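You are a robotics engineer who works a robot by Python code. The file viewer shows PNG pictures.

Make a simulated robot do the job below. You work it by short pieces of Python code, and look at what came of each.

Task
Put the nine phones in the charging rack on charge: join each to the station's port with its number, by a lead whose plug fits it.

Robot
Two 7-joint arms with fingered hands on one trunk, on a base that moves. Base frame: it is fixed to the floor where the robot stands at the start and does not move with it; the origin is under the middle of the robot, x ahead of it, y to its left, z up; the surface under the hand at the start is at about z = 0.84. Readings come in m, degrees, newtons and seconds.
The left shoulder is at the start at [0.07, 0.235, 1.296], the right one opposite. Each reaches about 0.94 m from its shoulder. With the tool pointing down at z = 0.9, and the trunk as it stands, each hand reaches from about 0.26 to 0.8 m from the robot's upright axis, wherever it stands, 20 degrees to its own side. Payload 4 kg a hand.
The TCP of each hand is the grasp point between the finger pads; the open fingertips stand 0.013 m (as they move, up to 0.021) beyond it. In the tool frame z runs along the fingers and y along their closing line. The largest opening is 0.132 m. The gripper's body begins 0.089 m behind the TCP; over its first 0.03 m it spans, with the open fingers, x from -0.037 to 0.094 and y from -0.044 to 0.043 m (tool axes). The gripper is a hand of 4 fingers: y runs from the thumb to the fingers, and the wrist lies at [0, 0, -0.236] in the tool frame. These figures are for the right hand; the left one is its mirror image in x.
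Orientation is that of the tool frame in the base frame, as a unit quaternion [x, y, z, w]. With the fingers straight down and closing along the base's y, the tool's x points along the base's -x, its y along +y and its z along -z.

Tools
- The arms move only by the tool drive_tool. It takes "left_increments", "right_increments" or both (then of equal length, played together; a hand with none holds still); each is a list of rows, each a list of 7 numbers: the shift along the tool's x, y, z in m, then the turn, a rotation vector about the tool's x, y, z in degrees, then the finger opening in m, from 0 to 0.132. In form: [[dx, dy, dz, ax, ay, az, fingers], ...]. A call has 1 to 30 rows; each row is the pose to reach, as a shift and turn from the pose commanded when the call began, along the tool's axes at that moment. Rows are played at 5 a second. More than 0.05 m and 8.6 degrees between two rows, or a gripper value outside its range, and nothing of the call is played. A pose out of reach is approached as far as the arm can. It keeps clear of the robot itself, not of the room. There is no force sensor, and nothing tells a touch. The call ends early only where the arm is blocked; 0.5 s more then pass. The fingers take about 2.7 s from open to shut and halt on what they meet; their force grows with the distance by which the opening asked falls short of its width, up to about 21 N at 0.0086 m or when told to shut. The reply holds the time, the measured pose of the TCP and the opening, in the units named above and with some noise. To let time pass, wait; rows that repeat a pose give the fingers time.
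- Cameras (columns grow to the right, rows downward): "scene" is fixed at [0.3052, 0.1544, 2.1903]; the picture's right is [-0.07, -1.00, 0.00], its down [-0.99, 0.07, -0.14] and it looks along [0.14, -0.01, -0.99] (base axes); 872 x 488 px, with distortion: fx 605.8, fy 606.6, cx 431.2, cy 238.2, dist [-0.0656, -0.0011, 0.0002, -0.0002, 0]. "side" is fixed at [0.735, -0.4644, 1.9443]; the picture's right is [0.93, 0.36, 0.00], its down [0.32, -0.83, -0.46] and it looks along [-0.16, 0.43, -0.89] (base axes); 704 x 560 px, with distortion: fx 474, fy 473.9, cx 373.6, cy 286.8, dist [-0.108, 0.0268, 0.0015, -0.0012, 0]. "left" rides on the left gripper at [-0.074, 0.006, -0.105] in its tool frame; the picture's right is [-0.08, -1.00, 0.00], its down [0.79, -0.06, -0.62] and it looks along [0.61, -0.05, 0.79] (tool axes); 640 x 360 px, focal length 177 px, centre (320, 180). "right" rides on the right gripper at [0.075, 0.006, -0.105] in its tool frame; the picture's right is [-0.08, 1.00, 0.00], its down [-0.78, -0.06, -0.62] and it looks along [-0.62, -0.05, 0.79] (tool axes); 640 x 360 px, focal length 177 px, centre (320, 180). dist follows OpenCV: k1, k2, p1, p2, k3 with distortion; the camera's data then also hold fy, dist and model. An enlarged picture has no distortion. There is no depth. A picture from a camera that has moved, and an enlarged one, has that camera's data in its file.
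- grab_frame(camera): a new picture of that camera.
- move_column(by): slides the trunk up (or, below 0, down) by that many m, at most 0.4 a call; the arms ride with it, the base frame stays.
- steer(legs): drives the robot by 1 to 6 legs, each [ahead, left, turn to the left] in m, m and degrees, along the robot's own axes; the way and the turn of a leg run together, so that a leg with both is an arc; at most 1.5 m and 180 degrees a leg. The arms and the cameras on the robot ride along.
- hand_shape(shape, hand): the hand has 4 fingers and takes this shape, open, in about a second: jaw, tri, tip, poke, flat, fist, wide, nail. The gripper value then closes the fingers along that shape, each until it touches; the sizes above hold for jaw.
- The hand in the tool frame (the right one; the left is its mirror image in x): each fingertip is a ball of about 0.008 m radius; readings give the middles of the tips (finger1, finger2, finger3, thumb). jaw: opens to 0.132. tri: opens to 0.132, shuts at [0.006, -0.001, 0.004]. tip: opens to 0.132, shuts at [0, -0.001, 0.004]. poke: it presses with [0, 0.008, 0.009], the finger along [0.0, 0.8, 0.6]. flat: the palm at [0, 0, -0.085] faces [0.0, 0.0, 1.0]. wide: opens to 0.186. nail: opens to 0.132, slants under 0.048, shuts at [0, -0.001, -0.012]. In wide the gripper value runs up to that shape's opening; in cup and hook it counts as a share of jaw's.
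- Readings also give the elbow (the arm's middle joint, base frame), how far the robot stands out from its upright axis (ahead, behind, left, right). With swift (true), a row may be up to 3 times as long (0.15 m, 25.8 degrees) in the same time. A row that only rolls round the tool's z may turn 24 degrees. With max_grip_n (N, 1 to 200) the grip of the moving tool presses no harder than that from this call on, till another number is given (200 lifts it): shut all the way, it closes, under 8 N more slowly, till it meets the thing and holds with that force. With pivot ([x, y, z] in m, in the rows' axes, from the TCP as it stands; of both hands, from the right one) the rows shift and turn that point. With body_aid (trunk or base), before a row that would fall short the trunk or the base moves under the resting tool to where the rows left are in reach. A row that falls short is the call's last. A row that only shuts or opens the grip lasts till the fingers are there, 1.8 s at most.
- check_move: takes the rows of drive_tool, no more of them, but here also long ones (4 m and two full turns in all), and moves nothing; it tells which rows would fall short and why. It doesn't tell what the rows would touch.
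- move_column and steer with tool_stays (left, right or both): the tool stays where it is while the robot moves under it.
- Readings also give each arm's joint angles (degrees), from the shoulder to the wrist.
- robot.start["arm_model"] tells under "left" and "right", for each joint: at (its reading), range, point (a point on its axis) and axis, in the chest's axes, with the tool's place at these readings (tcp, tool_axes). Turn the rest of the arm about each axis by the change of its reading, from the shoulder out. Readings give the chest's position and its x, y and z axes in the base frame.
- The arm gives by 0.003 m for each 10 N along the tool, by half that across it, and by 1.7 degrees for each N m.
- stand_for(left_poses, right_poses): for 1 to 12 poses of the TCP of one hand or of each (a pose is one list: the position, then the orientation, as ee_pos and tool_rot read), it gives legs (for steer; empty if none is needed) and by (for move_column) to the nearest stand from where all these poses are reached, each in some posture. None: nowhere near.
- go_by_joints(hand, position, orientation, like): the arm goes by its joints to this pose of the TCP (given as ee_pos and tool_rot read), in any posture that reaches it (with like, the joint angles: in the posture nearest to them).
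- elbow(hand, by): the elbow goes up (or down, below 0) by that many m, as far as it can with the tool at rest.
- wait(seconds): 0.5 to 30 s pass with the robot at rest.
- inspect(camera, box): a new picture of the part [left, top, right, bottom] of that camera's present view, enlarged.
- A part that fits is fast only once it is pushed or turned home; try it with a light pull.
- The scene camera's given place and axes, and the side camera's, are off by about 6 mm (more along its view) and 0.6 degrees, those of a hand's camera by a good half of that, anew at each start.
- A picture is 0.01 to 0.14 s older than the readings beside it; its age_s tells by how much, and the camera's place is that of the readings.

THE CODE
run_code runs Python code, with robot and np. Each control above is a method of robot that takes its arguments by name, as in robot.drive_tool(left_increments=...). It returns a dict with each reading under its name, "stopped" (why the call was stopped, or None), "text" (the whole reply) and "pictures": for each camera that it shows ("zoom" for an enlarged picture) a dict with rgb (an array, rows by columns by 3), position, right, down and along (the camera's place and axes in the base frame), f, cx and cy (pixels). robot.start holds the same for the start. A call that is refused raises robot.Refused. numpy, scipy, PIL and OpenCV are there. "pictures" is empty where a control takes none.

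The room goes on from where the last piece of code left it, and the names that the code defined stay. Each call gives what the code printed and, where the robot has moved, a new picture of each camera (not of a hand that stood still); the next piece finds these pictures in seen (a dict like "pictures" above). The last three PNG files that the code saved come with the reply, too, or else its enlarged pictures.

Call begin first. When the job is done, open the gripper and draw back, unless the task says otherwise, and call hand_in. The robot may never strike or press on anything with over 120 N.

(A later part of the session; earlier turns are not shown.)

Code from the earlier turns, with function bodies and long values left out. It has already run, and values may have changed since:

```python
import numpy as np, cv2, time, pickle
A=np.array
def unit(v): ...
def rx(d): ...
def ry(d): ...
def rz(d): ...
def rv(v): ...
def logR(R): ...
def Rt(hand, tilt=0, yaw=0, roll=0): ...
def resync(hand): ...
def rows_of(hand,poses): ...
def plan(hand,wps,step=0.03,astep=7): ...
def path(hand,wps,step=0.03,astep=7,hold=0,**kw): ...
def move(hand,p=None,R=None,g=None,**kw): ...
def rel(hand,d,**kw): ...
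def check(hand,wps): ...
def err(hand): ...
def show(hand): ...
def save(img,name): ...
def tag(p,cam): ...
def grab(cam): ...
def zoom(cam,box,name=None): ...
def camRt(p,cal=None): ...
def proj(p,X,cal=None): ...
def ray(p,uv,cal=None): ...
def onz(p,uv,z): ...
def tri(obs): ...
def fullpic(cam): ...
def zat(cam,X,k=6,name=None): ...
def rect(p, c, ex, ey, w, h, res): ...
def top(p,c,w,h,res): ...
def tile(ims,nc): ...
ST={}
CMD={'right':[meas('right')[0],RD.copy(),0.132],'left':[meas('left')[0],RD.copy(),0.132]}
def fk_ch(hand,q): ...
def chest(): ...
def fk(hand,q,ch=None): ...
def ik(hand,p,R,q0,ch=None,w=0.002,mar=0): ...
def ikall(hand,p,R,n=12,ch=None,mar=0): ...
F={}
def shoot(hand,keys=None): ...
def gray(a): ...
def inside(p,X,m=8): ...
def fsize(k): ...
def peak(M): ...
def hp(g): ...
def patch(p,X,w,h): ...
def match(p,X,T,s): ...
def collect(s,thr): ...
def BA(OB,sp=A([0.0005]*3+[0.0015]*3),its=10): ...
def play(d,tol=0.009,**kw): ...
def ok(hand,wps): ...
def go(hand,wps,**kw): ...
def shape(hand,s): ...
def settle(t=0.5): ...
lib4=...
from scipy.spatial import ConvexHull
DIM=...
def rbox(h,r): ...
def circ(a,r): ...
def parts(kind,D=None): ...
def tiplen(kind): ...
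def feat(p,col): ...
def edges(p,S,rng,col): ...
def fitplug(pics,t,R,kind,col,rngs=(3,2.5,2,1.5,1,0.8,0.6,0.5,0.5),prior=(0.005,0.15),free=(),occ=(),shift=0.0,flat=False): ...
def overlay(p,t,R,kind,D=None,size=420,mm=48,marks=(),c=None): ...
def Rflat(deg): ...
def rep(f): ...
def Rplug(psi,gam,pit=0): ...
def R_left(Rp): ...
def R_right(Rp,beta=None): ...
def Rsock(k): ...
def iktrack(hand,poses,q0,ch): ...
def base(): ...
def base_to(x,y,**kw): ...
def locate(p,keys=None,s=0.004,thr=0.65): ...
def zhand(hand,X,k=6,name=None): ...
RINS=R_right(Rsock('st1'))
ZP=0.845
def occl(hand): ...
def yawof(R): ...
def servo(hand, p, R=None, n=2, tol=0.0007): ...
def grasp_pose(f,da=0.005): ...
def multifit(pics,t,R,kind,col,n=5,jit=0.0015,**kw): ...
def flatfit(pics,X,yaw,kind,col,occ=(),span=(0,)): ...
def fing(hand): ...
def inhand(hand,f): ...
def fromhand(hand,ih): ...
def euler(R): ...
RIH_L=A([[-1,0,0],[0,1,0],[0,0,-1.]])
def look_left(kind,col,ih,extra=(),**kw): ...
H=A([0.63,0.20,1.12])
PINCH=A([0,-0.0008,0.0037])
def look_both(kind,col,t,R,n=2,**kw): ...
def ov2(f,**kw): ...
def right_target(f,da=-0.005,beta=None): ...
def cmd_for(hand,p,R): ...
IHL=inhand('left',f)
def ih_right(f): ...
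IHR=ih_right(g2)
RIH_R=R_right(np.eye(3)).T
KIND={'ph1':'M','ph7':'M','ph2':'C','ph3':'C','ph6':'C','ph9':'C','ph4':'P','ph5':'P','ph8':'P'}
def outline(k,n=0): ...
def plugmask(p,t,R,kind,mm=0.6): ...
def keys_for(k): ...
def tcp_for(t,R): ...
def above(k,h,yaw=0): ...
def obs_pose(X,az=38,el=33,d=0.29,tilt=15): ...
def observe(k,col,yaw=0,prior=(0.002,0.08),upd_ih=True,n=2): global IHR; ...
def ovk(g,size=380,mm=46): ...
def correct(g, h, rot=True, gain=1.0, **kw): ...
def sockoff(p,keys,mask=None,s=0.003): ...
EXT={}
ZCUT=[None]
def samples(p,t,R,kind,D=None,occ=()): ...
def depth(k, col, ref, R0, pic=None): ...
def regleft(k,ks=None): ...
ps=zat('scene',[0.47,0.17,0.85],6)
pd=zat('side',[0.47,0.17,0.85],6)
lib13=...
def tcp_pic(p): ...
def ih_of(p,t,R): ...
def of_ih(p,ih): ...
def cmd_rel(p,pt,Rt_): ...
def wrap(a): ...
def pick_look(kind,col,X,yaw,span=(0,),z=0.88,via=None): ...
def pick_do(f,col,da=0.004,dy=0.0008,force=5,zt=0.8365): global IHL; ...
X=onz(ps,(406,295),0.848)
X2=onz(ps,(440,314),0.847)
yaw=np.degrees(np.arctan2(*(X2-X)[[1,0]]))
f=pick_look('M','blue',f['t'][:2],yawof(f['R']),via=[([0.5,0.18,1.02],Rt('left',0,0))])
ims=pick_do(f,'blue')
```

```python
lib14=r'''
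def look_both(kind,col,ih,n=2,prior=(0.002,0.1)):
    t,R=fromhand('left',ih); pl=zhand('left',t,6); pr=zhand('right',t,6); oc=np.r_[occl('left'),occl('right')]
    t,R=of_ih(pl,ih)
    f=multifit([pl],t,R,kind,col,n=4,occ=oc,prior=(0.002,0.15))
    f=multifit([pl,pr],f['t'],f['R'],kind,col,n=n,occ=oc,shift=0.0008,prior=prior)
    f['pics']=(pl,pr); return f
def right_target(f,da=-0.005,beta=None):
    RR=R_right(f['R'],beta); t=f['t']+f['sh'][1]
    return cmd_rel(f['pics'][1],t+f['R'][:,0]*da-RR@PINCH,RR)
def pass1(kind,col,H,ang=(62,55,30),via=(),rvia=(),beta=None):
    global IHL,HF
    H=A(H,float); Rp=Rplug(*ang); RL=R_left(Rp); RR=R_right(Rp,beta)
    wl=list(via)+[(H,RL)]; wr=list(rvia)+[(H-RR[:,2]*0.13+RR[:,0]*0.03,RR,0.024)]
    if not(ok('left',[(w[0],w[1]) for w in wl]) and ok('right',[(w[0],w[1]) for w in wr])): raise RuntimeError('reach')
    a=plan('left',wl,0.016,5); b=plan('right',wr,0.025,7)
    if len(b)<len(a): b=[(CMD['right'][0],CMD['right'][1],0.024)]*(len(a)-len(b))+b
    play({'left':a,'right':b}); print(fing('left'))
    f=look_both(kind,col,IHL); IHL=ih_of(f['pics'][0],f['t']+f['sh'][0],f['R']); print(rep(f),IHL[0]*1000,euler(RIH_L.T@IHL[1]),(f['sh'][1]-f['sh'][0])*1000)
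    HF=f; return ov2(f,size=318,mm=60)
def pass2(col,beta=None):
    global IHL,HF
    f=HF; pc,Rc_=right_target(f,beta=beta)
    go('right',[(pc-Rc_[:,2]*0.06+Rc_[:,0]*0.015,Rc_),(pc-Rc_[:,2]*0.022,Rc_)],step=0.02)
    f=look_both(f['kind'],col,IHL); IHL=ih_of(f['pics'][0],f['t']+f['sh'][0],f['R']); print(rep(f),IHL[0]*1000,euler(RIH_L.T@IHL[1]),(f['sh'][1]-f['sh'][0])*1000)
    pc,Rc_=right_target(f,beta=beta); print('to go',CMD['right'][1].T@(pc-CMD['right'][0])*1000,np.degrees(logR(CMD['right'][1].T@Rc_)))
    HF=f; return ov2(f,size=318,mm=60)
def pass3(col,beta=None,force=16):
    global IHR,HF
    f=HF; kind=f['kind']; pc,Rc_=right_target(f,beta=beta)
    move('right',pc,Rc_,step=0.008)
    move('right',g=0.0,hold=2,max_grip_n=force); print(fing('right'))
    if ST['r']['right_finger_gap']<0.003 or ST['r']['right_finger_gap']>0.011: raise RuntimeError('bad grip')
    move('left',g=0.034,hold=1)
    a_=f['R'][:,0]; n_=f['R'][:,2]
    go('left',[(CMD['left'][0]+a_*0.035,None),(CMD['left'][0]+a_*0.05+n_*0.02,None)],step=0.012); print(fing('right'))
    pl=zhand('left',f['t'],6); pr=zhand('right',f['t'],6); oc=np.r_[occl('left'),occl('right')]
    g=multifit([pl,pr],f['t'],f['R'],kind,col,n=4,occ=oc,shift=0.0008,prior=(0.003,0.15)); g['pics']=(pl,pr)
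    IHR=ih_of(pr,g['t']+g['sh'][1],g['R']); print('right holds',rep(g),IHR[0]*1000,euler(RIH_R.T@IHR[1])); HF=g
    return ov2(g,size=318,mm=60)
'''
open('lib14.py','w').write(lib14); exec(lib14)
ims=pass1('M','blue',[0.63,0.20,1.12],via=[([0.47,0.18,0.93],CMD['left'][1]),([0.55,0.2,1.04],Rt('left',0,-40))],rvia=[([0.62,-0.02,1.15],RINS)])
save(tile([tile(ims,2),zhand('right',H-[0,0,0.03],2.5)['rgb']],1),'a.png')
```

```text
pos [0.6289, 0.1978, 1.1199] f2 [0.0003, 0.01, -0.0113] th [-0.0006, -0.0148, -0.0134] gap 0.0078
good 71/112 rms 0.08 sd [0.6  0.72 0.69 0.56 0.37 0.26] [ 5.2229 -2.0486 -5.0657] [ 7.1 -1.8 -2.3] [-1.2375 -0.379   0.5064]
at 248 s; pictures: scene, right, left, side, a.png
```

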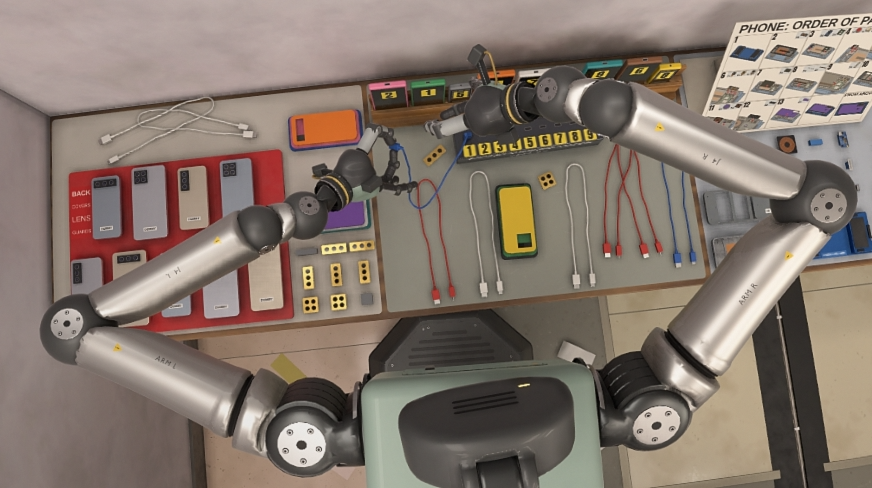

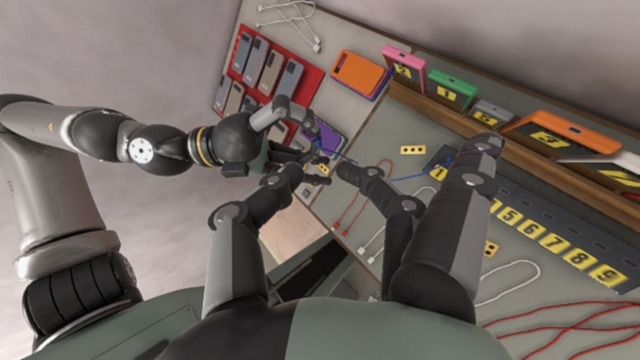

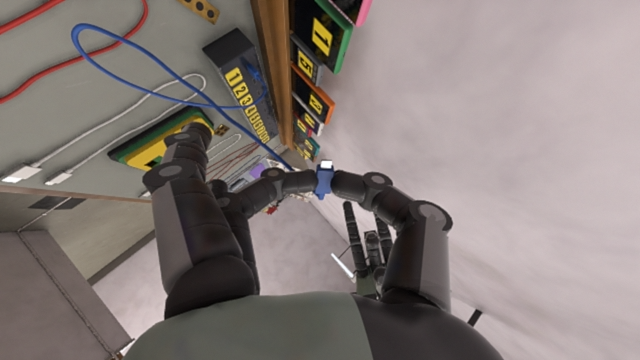

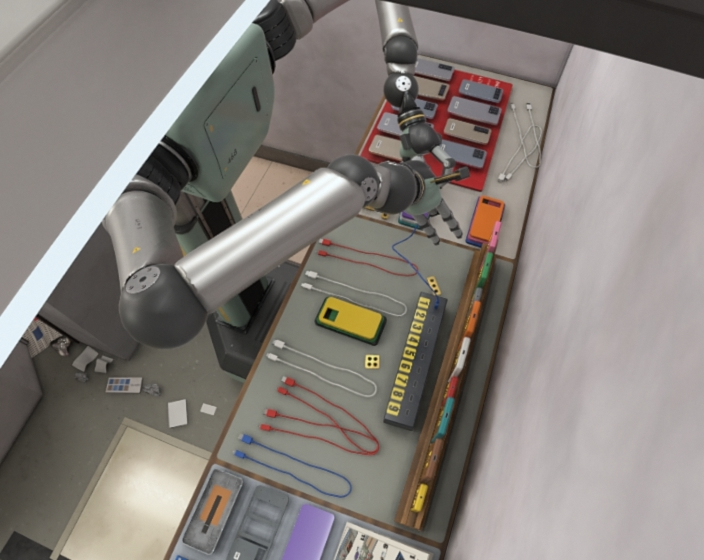

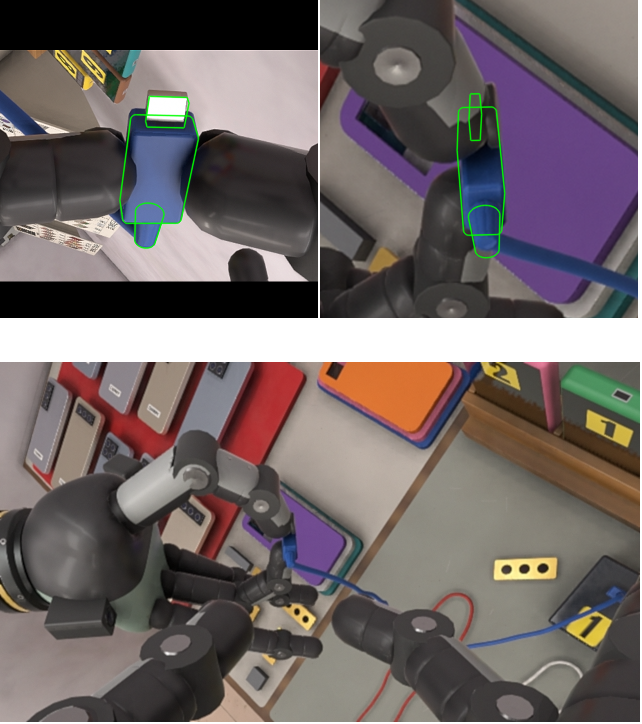

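```python
src=lib4[lib4.index('def fitplug'):lib4.index('def overlay')]
src=src.replace("            if len(S)<3: continue\n","            if rg>0.7: S=[s for s in S if s[0]!=1]\n            if len(S)<3: continue\n")
src=src.replace("rr=r+J@x; good=(abs(rr)<0.25)&(w0>0)","rr=r+J@x; good=(abs(rr)<0.25)&(w0>0); kk=np.concatenate([[s[0] for s in o[2]] for o in obs])")
src=src.replace("good=int(good.sum()),","good=int(good.sum()),score=float(good[kk!=1].sum()+0.4*good[kk==1].sum()-0.3*(~good[kk!=1]).sum()),")
lib15=src+r'''
def multifit(pics,t,R,kind,col,n=5,jit=0.0015,**kw):
    best=fitplug(pics,t,R,kind,col,**kw)
    kw2=dict(kw); kw2['rngs']=(1.2,1,0.8,0.6,0.5,0.5)
    for i in range(n):
        d=[[1,0,0],[-1,0,0],[0,1,0],[0,-1,0],[0,0,1],[0,0,-1]][i%6]
        if kw.get('flat') and d[2]: continue
        f=fitplug(pics,best['t']+best['R']@A(d)*jit,best['R'],kind,col,**kw2)
        if f['score']>best['score']+1: best=f
    return best
'''
open('lib15.py','w').write(lib15); exec(lib15)
IHL=(A([0.003,-0.002,-0.0075]),RIH_L@rx(4)@ry(-4))
f=look_both('M','blue',IHL); IHL=ih_of(f['pics'][0],f['t']+f['sh'][0],f['R']); print(rep(f),IHL[0]*1000,euler(RIH_L.T@IHL[1]),(f['sh'][1]-f['sh'][0])*1000)
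HF=f; ims=ov2(f,size=318,mm=45)
ims+=pass2('blue')
save(tile(ims,2),'a.png')
```

```text
good 74/112 rms 0.09 sd [0.6  0.72 0.69 0.57 0.36 0.33] [ 5.2759 -2.3105 -4.9772] [ 7.2 -1.7 -3.3] [-1.1376 -0.138   0.4952]
good 77/106 rms 0.08 sd [0.62 0.67 0.66 0.69 0.29 0.25] [ 4.063  -1.9424 -6.7518] [ 5.2 -2.6 -2.1] [ 1.7346  0.9566 -0.4303]
to go [-0.8127 -0.5208 23.4724] [ 0.0419 -1.2435 -1.6576]
at 250 s; pictures: scene, right, side, a.png
```

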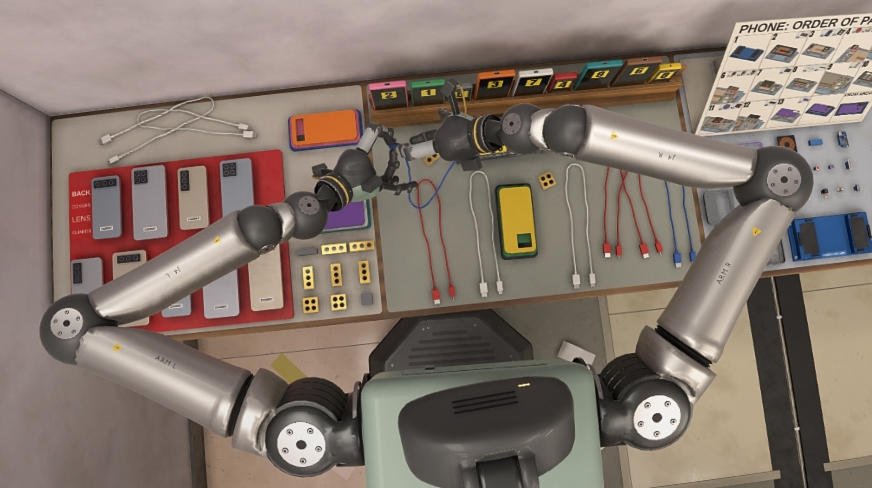

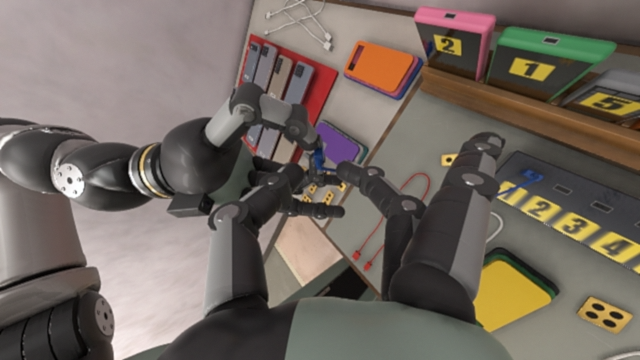

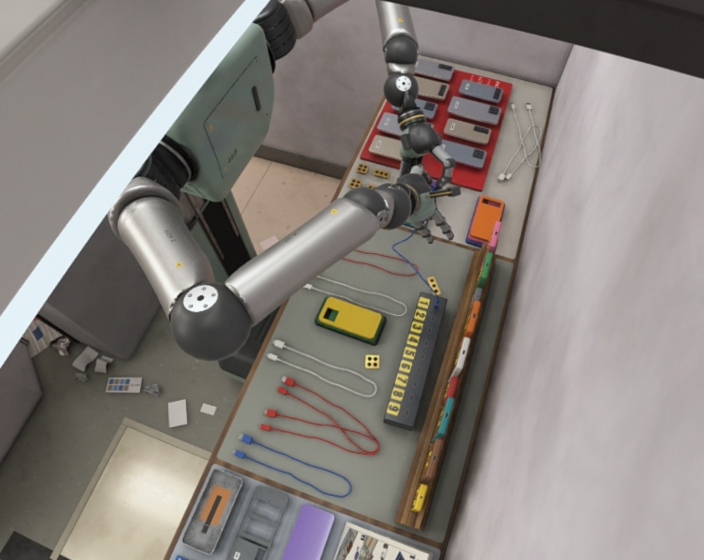

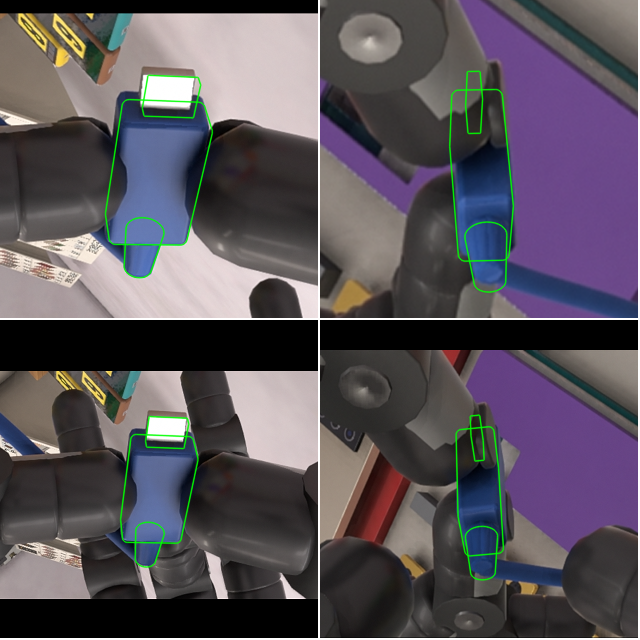

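```python
ims=pass3('blue'); save(tile(ov2(HF,size=420,mm=40),2),'a.png')
```

```text
pos [0.6229, 0.1929, 1.1321] f2 [0.0, 0.0088, 0.0058] th [-0.0002, -0.0102, 0.0037] gap 0.0034
pos [0.6231, 0.193, 1.1322] f2 [0.0004, 0.0093, 0.0046] th [-0.0003, -0.0097, 0.0026] gap 0.0036
right holds good 87/118 rms 0.12 sd [0.62 0.78 0.68 0.67 0.19 0.39] [1.7013 0.3564 9.5211] [ 6.7 -1.1  0.3]
at 256 s; pictures: scene, right, left, side, a.png
```

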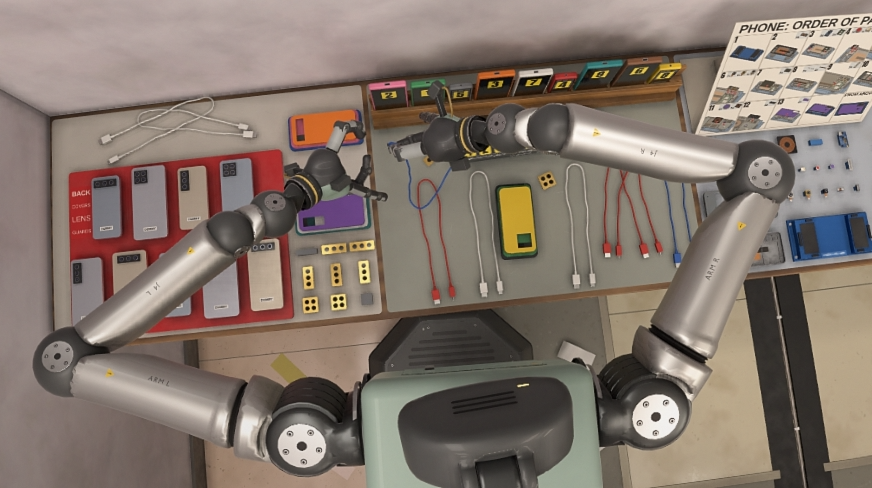

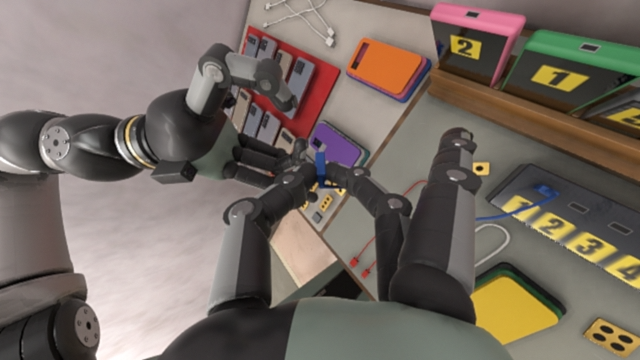

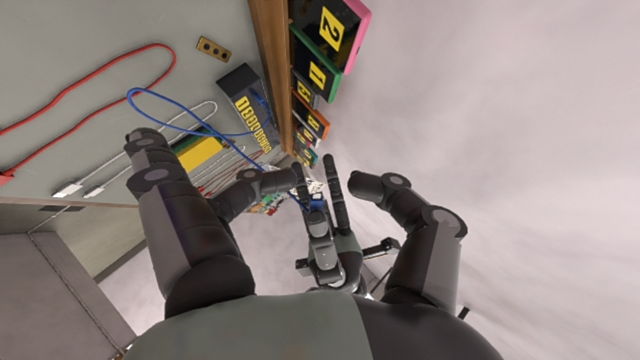

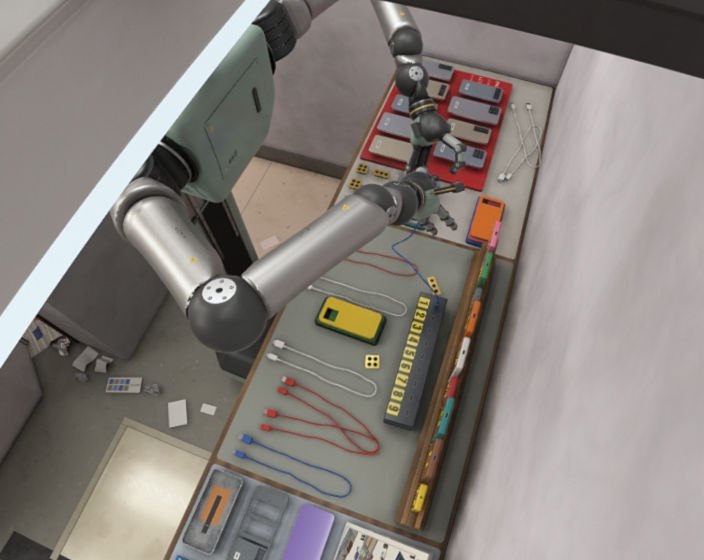

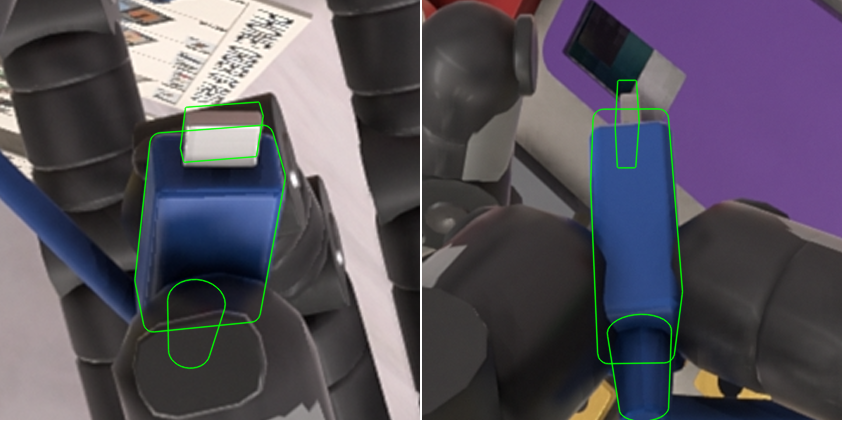

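```python
lib16=r'''
def feat(p,col):
    key='g_'+col
    if key not in p:
        a=cv2.GaussianBlur(p['rgb'].astype(np.float32),(0,0),0.7); s=a.sum(2)+40; r,g,b=a[...,0],a[...,1],a[...,2]
        if col=='red': v=np.maximum(-0.05,(r-np.maximum(g,b)-1.0*abs(g-b))/s)*300
        elif col=='blue': v=np.maximum(-0.03,np.minimum(b-r,1.5*(b-g))/s)*450
        else: v=np.sqrt(a.min(2)*3+40)*8
        p[key]=np.dstack([v,np.sqrt(a*3+40)*6]).astype(np.float32)
    return p[key]
def multifit(pics,t,R,kind,col,n=5,jit=0.0015,**kw):
    best=fitplug(pics,t,R,kind,col,**kw); rs=np.random.RandomState(3)
    kw2=dict(kw); kw2['rngs']=(1.5,1.2,1,0.8,0.6,0.5,0.5); flat=kw.get('flat')
    for i in range(2*n):
        if best['good']>0.9*best['n'] and i>=2: break
        d=A([[1,0,0],[-1,0,0]][i]) if i<2 else rs.randn(3)*0.7
        w=rs.randn(3)*np.radians(3.0)*(i>=2)*min(1,kw.get('prior',(0,0.15))[1]/0.1)
        if flat: d=d*[1,1,0]; w=w*[0,0,1]
        f=fitplug(pics,best['t']+best['R']@d*jit,best['R']@rv(w),kind,col,**kw2)
        if f['score']>best['score']+0.5: best=f
    return best
'''
open('lib16.py','w').write(lib16); exec(lib16)
oc=np.r_[occl('left'),occl('right')]; pl,pr=HF['pics']; t0=time.time()
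g=multifit([pl,pr],HF['t'],HF['R'],'M','blue',n=5,occ=oc,shift=0.001,prior=(0.003,0.15)); g['pics']=(pl,pr); print(rep(g),g['sh']*1000,time.time()-t0)
ims=ov2(g,size=420,mm=40)
g2=fitplug([pl,pr],g['t'],g['R'],'M','blue',occ=oc,shift=0.001,prior=(0.003,0.15),free=('W','T','Ws','Ts'),rngs=(1.2,1,0.8,0.6,0.5,0.5)); print(rep(g2),g2['D'])
ims+=[overlay(p,g2['t']+s,g2['R'],'M',g2['D'],mm=40) for p,s in zip((pl,pr),g2['sh'])]
IHR=ih_of(pr,g['t']+g['sh'][1],g['R']); print(IHR[0]*1000,euler(RIH_R.T@IHR[1]))
save(tile(ims,2),'a.png')
```

```text
good 91/117 rms 0.11 sd [0.75 0.88 0.82 0.69 0.19 0.35] [[-0.8884  0.7923  0.5889]
 [ 0.7208 -0.7318 -0.6607]] 4.017649412155151
good 97/124 rms 0.09 sd [0.79 1.1  0.85 1.04 0.2  0.36] {'L': 22, 'W': np.float64(12.22416707901098), 'T': np.float64(7.177229709536244), 'Ls': 5.5, 'Ws': np.float64(6.865607576513356), 'Ts': np.float64(2.311899559636129)}
[1.8547 0.3666 9.5128] [ 6.4 -1.1 -0.1]
at 256 s; pictures: a.png
```

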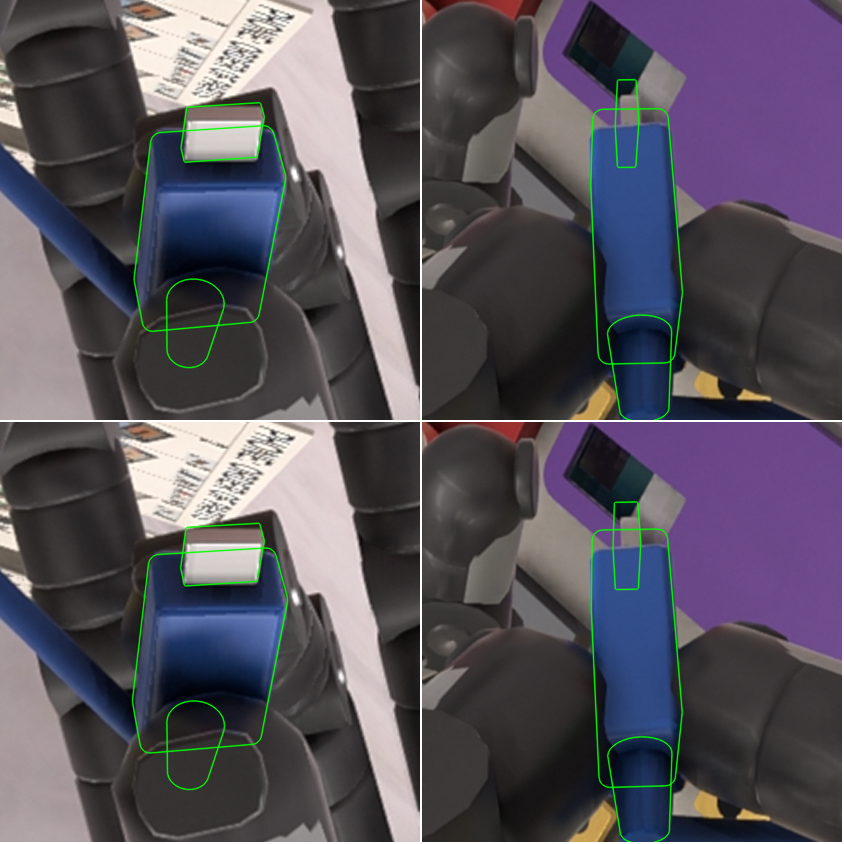

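```python
lib17=r'''
def _hit(c,X,lo,hi):
    d=X-c; d=np.where(abs(d)<1e-9,1e-9,d); a=(lo-c)/d; b=(hi-c)/d
    t0=np.minimum(a,b).max(); t1=np.maximum(a,b).min(); return t0<t1 and t0<0.995
def samples(p,t,R,kind,D=None,occ=()):
    PP=parts(kind,D); U=[proj(p,P@R.T+t) for P in PP]; Hs=[ConvexHull(u) for u in U]
    Rc,tc=camRt(p); ppm=p['f']/((t-tc)@Rc[:,2])/1000; out=[]; H,W=p['rgb'].shape[:2]
    cl=R.T@(tc-t); lo=PP[1].min(0)-[0,0.0004,0.0004]; hi=PP[1].max(0)+0.0004
    if len(occ): oc=occ[:,:3]-tc
    for k,(P,u,h) in enumerate(zip(PP,U,Hs)):
        if k==1 and ZCUT[0] is not None: continue
        v=h.vertices
        for i,j in zip(v,np.roll(v,-1)):
            l=np.linalg.norm(u[j]-u[i])/ppm
            if l<(0.15 if (kind=='P' and k==1) else 1.0): continue
            d=unit(u[j]-u[i]); nr=A([d[1],-d[0]]); cross=abs(P[i][0]-P[j][0])<0.002
            n=max(1,int(l/(0.45 if cross else 0.9)))
            for s in (np.arange(n)+0.5)/n:
                q=u[i]+s*(u[j]-u[i])
                if not(4<q[0]<W-4 and 4<q[1]<H-4): continue
                Xl=P[i]+s*(P[j]-P[i])
                if any((hh.equations[:,:2]@q+hh.equations[:,2]).max()<0.4*ppm for kk,hh in enumerate(Hs) if kk!=k and not(k==0 and kk==1)): continue
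                if k==0 and _hit(cl,Xl,lo,hi): continue
                if k==2 and P[i][0]<-0.018 and P[j][0]<-0.018: continue
                X=Xl@R.T+t
                if len(occ):
                    L=np.linalg.norm(X-tc); dd=(X-tc)/L; al=oc@dd
                    if np.any((np.linalg.norm(oc-al[:,None]*dd,axis=1)<occ[:,3])&(al<L+0.001)): continue
                out.append((k,i,j,s,q,nr))
    return out,ppm
'''
open('lib17.py','w').write(lib17); exec(lib17)
DIM['A'].update(W=15.9,T=7.9)
for k in 'CMP': DIM[k].update(W=11.95,T=7.2)
DIM['M']['Ts']=2.0
t0=time.time()
g=multifit([pl,pr],HF['t'],HF['R'],'M','blue',n=5,occ=oc,shift=0.001,prior=(0.003,0.15)); g['pics']=(pl,pr); print(rep(g),g['sh']*1000,time.time()-t0)
ims=ov2(g,size=420,mm=40)
g2=fitplug([pl,pr],g['t'],g['R'],'M','blue',occ=oc,shift=0.001,prior=(0.003,0.15),free=('W','T','Ws','Ts','Ls'),rngs=(1.2,1,0.8,0.6,0.5,0.5)); print(rep(g2),g2['D'])
IHR=ih_of(pr,g['t']+g['sh'][1],g['R']); print(IHR[0]*1000,euler(RIH_R.T@IHR[1]))
save(tile(ims,2),'a.png')
pt,Rtg=tcp_for(*above('ph1',0.05)); print(pt,check('right',[(pt+[-0.06,0.02,0.04],Rtg),(pt,Rtg),(pt-[0,0,0.07],Rtg)]))
```

```text
good 90/131 rms 0.10 sd [0.75 0.88 0.81 0.68 0.21 0.41] [[-0.7082  0.4177  0.5366]
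 [ 0.5801 -0.3556 -0.4709]] 4.04496431350708
good 94/137 rms 0.08 sd [0.78 1.11 0.85 0.94 0.21 0.36] {'L': 22, 'W': np.float64(12.264432289417524), 'T': np.float64(7.137143704396264), 'Ls': np.float64(5.7023055257399085), 'Ws': np.float64(6.829578795129315), 'Ts': np.float64(2.3097976517130854)}
[1.9112 0.3589 9.2927] [ 6.5 -1.1  0.2]
[0.7915 0.1282 1.0897] every row is in reach
right fingertips at the last pose, as now bent (base frame): [[0.706, 0.092, 1.016], [0.781, 0.128, 1.016], [0.7, 0.135, 1.031], [0.801, 0.13, 1.018]]
at 256 s; pictures: scene, side, a.png
```

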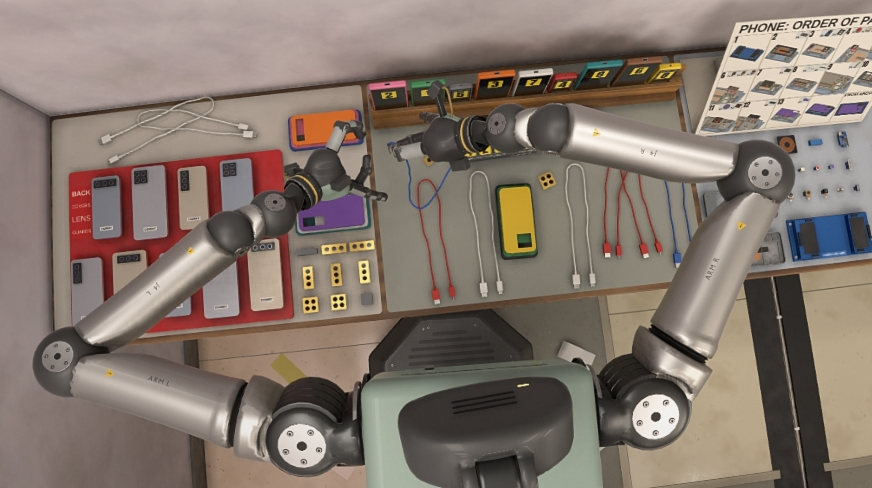

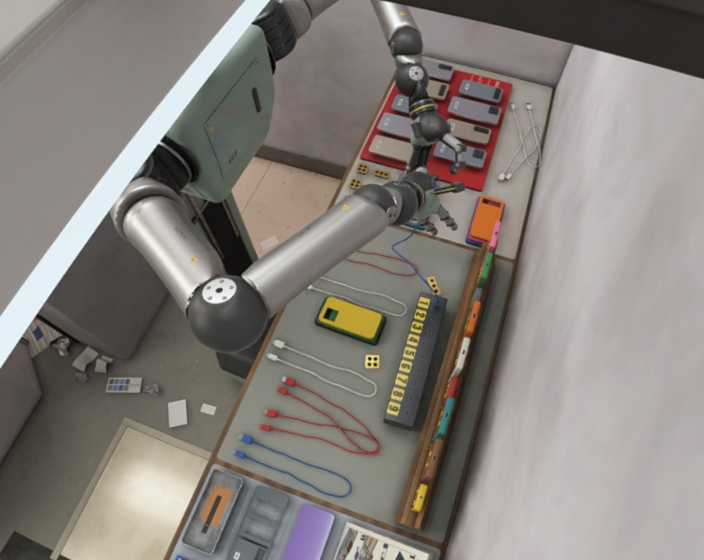

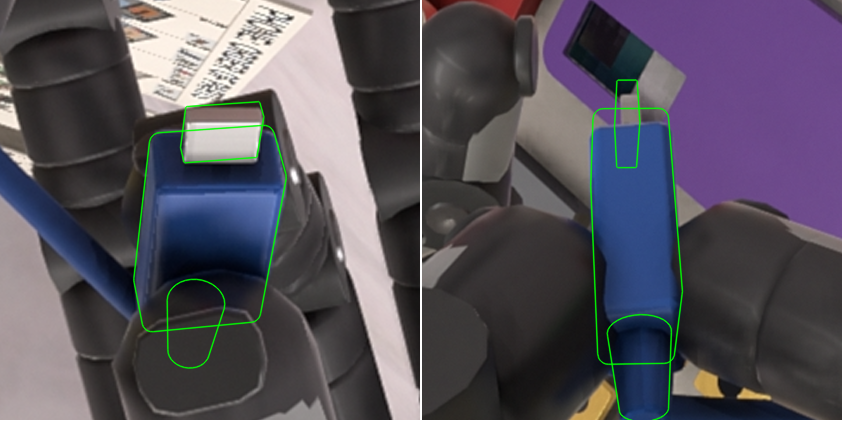

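```python
def dbg(p,t,R,kind,col,rg,occ):
    S,ppm=samples(p,t,R,kind,None,occ); e,w=edges(p,S,rg*ppm,col)
    u0=proj(p,t); k=3; x0,y0=int(u0[0]-110),int(u0[1]-130)
    M=A([[k,0,-k*x0+1],[0,k,-k*y0+1]],float)
    im=cv2.warpAffine(p['rgb'],M,(220*k,240*k))
    for s,ee,ww in zip(S,e,w):
        a=tuple(int(v) for v in (s[4]-[x0,y0])*k); b=tuple(int(v) for v in (ee-[x0,y0])*k)
        cv2.circle(im,a,2,(0,255,0),-1); cv2.line(im,a,b,(255,255,0) if ww>0 else (255,0,0),1)
    return im
save(tile([dbg(p,g['t']+s,g['R'],'M','blue',2.5,oc) for p,s in zip(g['pics'],g['sh'])],2),'a.png')
```

```text
at 256 s; pictures: a.png
```

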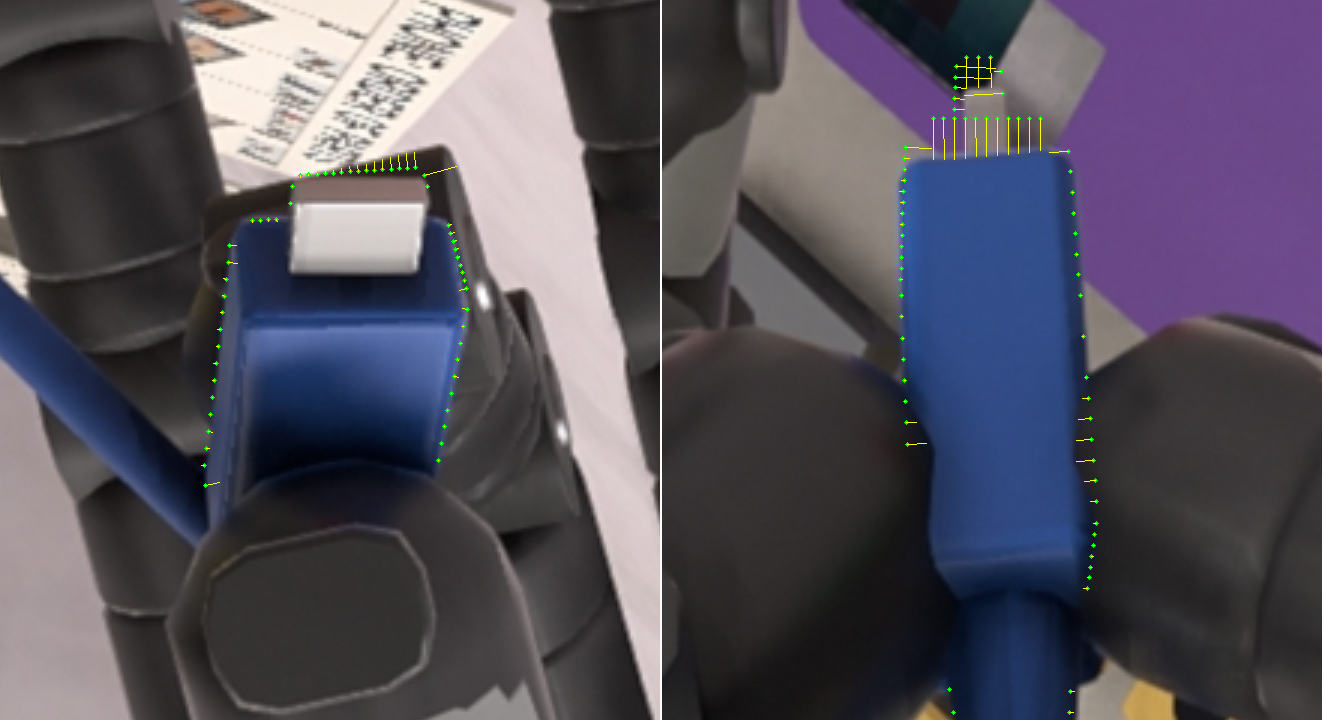

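```python
lib15=lib15.replace("**(1 if it<2 else 2)/sig**2","**(1 if it<3 else 2)/min(sig,0.3)**2")
exec(lib15); exec(lib16); open('lib15.py','w').write(lib15)
t0=time.time()
g=multifit([pl,pr],HF['t'],HF['R'],'M','blue',n=5,occ=oc,shift=0.001,prior=(0.003,0.15)); g['pics']=(pl,pr); print(rep(g),g['sh']*1000,time.time()-t0)
ims=ov2(g,size=420,mm=40)
g2=fitplug([pl,pr],g['t'],g['R'],'M','blue',occ=oc,shift=0.001,prior=(0.003,0.15),free=('W','T','Ws','Ts','Ls'),rngs=(1.2,1,0.8,0.6,0.5,0.5)); print(rep(g2),g2['D'])
IHR=ih_of(pr,g['t']+g['sh'][1],g['R']); print(IHR[0]*1000,euler(RIH_R.T@IHR[1]))
save(tile(ims,2),'a.png')
```

```text
good 93/131 rms 0.11 sd [0.75 0.88 0.81 0.69 0.21 0.41] [[-0.6516  0.4457  0.5857]
 [ 0.6655 -0.5132 -0.4999]] 3.758836030960083
good 95/136 rms 0.09 sd [0.75 1.12 0.84 0.97 0.23 0.38] {'L': 22, 'W': np.float64(12.244892967620643), 'T': np.float64(7.047019839891056), 'Ls': np.float64(5.667015911156853), 'Ws': np.float64(6.789068818673222), 'Ts': np.float64(2.4198050168612486)}
[1.8591 0.3475 9.398 ] [ 6.5 -1.1  0.1]
at 256 s; pictures: a.png
```

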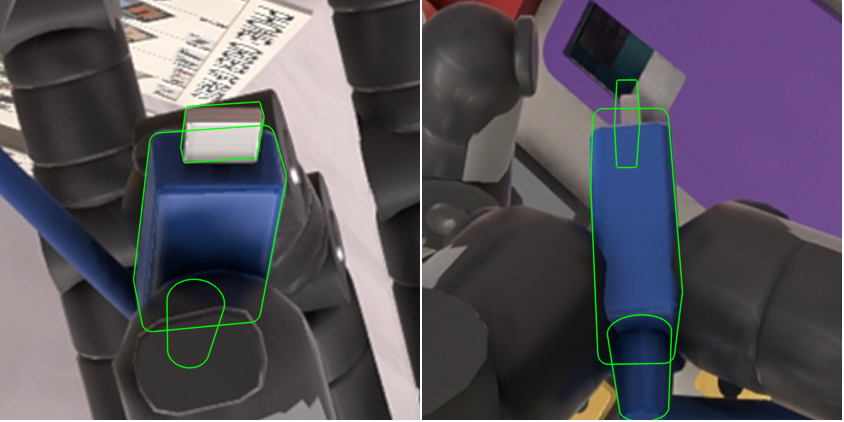

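```python
res=[]
for an in [-8,-4,0,4,8]:
  for ar in [-5,0]:
    f=fitplug([pl,pr],g['t']-g['R'][:,0]*0.001,g['R']@rz(an)@rx(ar),'M','blue',occ=oc,shift=0.001,prior=(0.003,0.15)); f['pics']=(pl,pr)
    ih=ih_of(pr,f['t']+f['sh'][1],f['R']); print(an,ar,f['score'],rep(f),ih[0]*1000,euler(RIH_R.T@ih[1])); res.append(f)
f=fitplug([pr],g['t']-g['R'][:,0]*0.001,g['R'],'M','blue',occ=oc,prior=(0.003,0.15)); ih=ih_of(pr,f['t'],f['R']); print(rep(f),ih[0]*1000,euler(RIH_R.T@ih[1]))
b=max(res,key=lambda f:f['score'])
save(tile(ov2(b,size=420,mm=40)+[overlay(pr,f['t'],f['R'],'M',mm=40)],3),'a.png')
```

```text
-8 -5 74.2 good 91/128 rms 0.11 sd [0.73 0.98 0.84 0.66 0.26 0.48] [0.4716 0.25   8.4632] [ 4.3 -1.4 -1.1]
-8 0 74.3 good 92/129 rms 0.11 sd [0.73 0.98 0.84 0.66 0.26 0.48] [0.4609 0.2484 8.4943] [ 4.4 -1.4 -1. ]
-4 -5 74.3 good 92/129 rms 0.11 sd [0.73 0.98 0.84 0.66 0.25 0.47] [0.4415 0.2494 8.521 ] [ 4.3 -1.4 -0.9]
-4 0 75.89999999999999 good 93/128 rms 0.11 sd [0.73 0.98 0.83 0.66 0.25 0.47] [0.4296 0.2459 8.5616] [ 4.3 -1.4 -0.8]
0 -5 75.0 good 93/128 rms 0.11 sd [0.73 0.98 0.84 0.66 0.25 0.46] [0.4713 0.2511 8.4882] [ 4.3 -1.4 -0.8]
0 0 77.60000000000001 good 95/128 rms 0.11 sd [0.73 0.97 0.82 0.65 0.23 0.45] [0.3516 0.2417 8.6899] [ 4.3 -1.5 -0.8]
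4 -5 76.3 good 94/128 rms 0.11 sd [0.73 0.98 0.84 0.66 0.25 0.46] [0.4715 0.2509 8.4853] [ 4.3 -1.4 -0.9]
4 0 77.60000000000001 good 95/128 rms 0.11 sd [0.73 0.96 0.82 0.66 0.23 0.44] [0.2722 0.2366 8.8585] [ 4.3 -1.5 -0.7]
8 -5 63.39999999999999 good 91/126 rms 0.12 sd [0.74 1.07 0.84 0.9  0.28 0.43] [1.07   0.8208 7.3241] [-1.1 -0.5 -1.2]
8 0 82.19999999999999 good 99/127 rms 0.12 sd [0.73 0.98 0.84 0.66 0.25 0.44] [0.4008 0.2397 8.6117] [ 4.4 -1.4 -0.6]
good 49/66 rms 0.08 sd [0.56 0.88 1.28 0.72 0.24 1.62] [-0.5307  0.1828 10.1101] [ 4.7 -1.6 -2.4]
at 256 s; pictures: a.png
```

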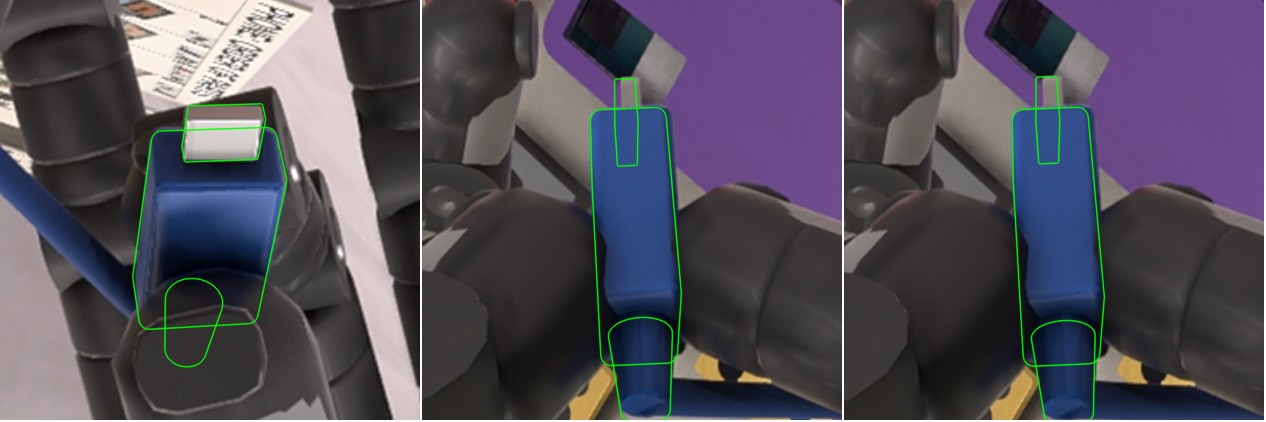

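```python
for T in [7.6,8.0]:
    DIM['M'].update(T=T)
    g2=fitplug([pl,pr],b['t'],b['R'],'M','blue',occ=oc,shift=0.001,prior=(0.003,0.15),free=('W','T','Ws','Ts','Ls'),rngs=(1.2,1,0.8,0.6,0.5,0.5)); print(rep(g2),g2['score'],{k:round(float(v),2) for k,v in g2['D'].items()})
    ih=ih_of(pr,g2['t']+g2['sh'][1],g2['R']); print(ih[0]*1000,euler(RIH_R.T@ih[1]),g2['sh']*1000)
save(tile([overlay(p,g2['t']+s,g2['R'],'M',g2['D'],mm=40) for p,s in zip((pl,pr),g2['sh'])],2),'a.png')
```

```text
good 100/129 rms 0.09 sd [0.75 1.21 0.89 0.66 0.39 0.44] 81.69999999999999 {'L': 22.0, 'W': 12.37, 'T': 7.28, 'Ls': 6.0, 'Ws': 7.03, 'Ts': 0.96}
[0.8832 0.3047 7.3819] [ 4.2 -1.2 -0.4] [[ 0.0409 -0.0013  0.1974]
 [-0.013  -0.1349 -0.1485]]
good 100/130 rms 0.07 sd [0.75 1.21 0.89 0.71 0.33 0.43] 82.3 {'L': 22.0, 'W': 12.36, 'T': 7.5, 'Ls': 5.74, 'Ws': 6.95, 'Ts': 1.43}
[1.1037 0.3095 6.956 ] [ 4.3 -0.3 -0.7] [[-0.0475 -0.07    0.0684]
 [ 0.0797 -0.0991  0.0058]]
at 256 s; pictures: a.png
```

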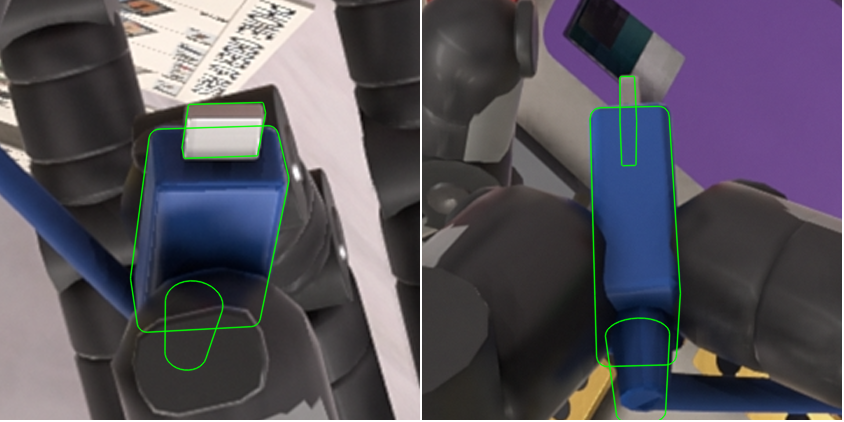

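```python
for k in 'CMP': DIM[k].update(W=12.0,T=7.5)
DIM['M']['Ts']=1.85; DIM['A'].update(W=16.0,T=8.0)
lib15=lib15.replace("score=float(good[kk!=1].sum()+0.4*good[kk==1].sum()-0.3*(~good[kk!=1]).sum()),","score=float((ww*(np.exp(-(rr/0.25)**2)*(w0>0)-0.25)).sum()),")
lib15=lib15.replace("; kk=np.concatenate([[s[0] for s in o[2]] for o in obs])","; PP=parts(kind,D); ww=np.concatenate([[0.6 if s[0]==1 else (2.0 if abs(PP[s[0]][s[1]][0]-PP[s[0]][s[2]][0])<0.002 else 1.0) for s in o[2]] for o in obs])")
exec(lib15); exec(lib16); open('lib15.py','w').write(lib15)
lib18=r'''
def observe(k,col,yaw=0,prior=(0.002,0.08),n=3):
    global IHR
    kind=KIND[k]; t,R=fromhand('right',IHR); mid=(t-R[:,0]*0.011+F[k])/2
    pics=[zhand('left',mid,6),zhand('right',mid,6 if t[2]-F[k][2]<0.036 else 4.5)]; oc=occl('right')
    t,R=of_ih(pics[1],IHR)
    f=multifit(pics,t,R,kind,col,n=n,occ=oc,shift=0.001,prior=prior)
    P2=[]; offs=[]; cs=[]
    for p,s in zip(pics,f['sh']):
        off,c=sockoff(p,keys_for(k),plugmask(p,f['t']+s,f['R'],kind)); offs.append(off); cs.append(c)
        q=dict(p); q['position']=A(p['position'])-off; P2.append(q)
    X,e=tri([(q,proj(p,f['t']+s)) for q,p,s in zip(P2,pics,f['sh'])])
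    g=fitplug(P2,X,f['R'],kind,col,occ=oc,shift=0.00015,prior=prior,rngs=(0.8,0.6,0.5,0.5)); g['pics']=P2
    IHR=ih_of(pics[1],f['t']+f['sh'][1],f['R'])
    Rs=rz(yaw)@Rsock(k); tip=g['t']+g['R'][:,0]*tiplen(kind); g['tip']=tip; g['Rs']=Rs; g['k']=k
    d=Rsock(k).T@(tip-F[k])*1000; g['d']=d; g['ang']=np.degrees(logR(Rs.T@g['R'])); g['cs']=cs; g['gapray']=e[0]
    print('%s h %.2f w %.2f n %.2f | ang %s | %d/%d ray %.2f sock %s off %s %s | ih %s %s'%(k,-d[0],d[1],d[2],g['ang'].round(1),g['good'],g['n'],e[0],np.round(cs,2),(offs[0][:2]*1000).round(1),(offs[1][:2]*1000).round(1),(IHR[0]*1000).round(1),euler(RIH_R.T@IHR[1])))
    return g
def approach(k,col,yaw=0,obs={},via=(),lvia=None,h0=0.012):
    po,Ro=obs_pose(F[k]+[0,0,0.015],**obs)
    go('left',[(CMD['left'][0]+[-0.04,0.04,0.0],None,0.06)])
    pt,Rtg=tcp_for(*above(k,0.03,yaw)); hi=A([pt[0],pt[1],max(pt[2]+0.02,1.09)])
    go('right',list(via)+[(hi+[-0.06,0.02,0.03],Rtg),(hi,Rtg),(pt,Rtg)],step=0.015,astep=5); print(fing('right'))
    go('left',(lvia if lvia is not None else [(po+[-0.03,0.05,0.05],Ro)])+[(po,Ro)])
    rel('right',[0,0,h0-0.03],step=0.01); settle()
    return observe(k,col,yaw,prior=(0.002,0.15),n=5)
'''
open('lib18.py','w').write(lib18); exec(lib18)
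IHR=ih_of(pr,g2['t']+g2['sh'][1],g2['R'])
g=approach('ph1','blue'); ims=ovk(g)
correct(g,0.008); settle(); g=observe('ph1','blue'); ims+=ovk(g); show('right'); show('left')
save(tile(ims,2),'a.png')
```

```text
pos [0.7893, 0.1272, 1.0682] f2 [0.0004, 0.0093, 0.0046] th [-0.0003, -0.0097, 0.0026] gap 0.0036
ph1 h 12.43 w -0.21 n 2.48 | ang [-0.9 -2.  -0.9] | 120/160 ray 0.19 sock [0.39 0.75] off [-0.4 -0.2] [-1.9 -0.4] | ih [0.2 0.4 9.2] [ 3.3 -2.4 -1.7]
ph1 h 7.70 w 0.04 n 0.43 | ang [-0.2  0.2  0.2] | 112/159 ray 0.15 sock [0.36 0.75] off [-0.3 -0.2] [-1.2  0.1] | ih [0.7 0.4 8.4] [ 3.2 -2.3 -1.6]
right pos [0.7909, 0.1256, 1.0456] err [ 1.3 -2.2  0.9] [-0.2   0.04 -0.05] gap 0.0036 q [99.7, -5.6, -119.9, 32.6, -66.2, 49.5, -47.1] elb [0.5131, -0.0688, 1.3567]
left pos [0.6802, 0.2233, 1.104] err [-0.4  0.1 -0.5] [ 0.13 -0.11  0.13] gap 0.0605 q [117.6, 33.4, -111.0, 104.5, -66.2, 12.2, 34.5] elb [0.4462, 0.5075, 1.4458]
at 273 s; pictures: scene, right, left, side, a.png
```

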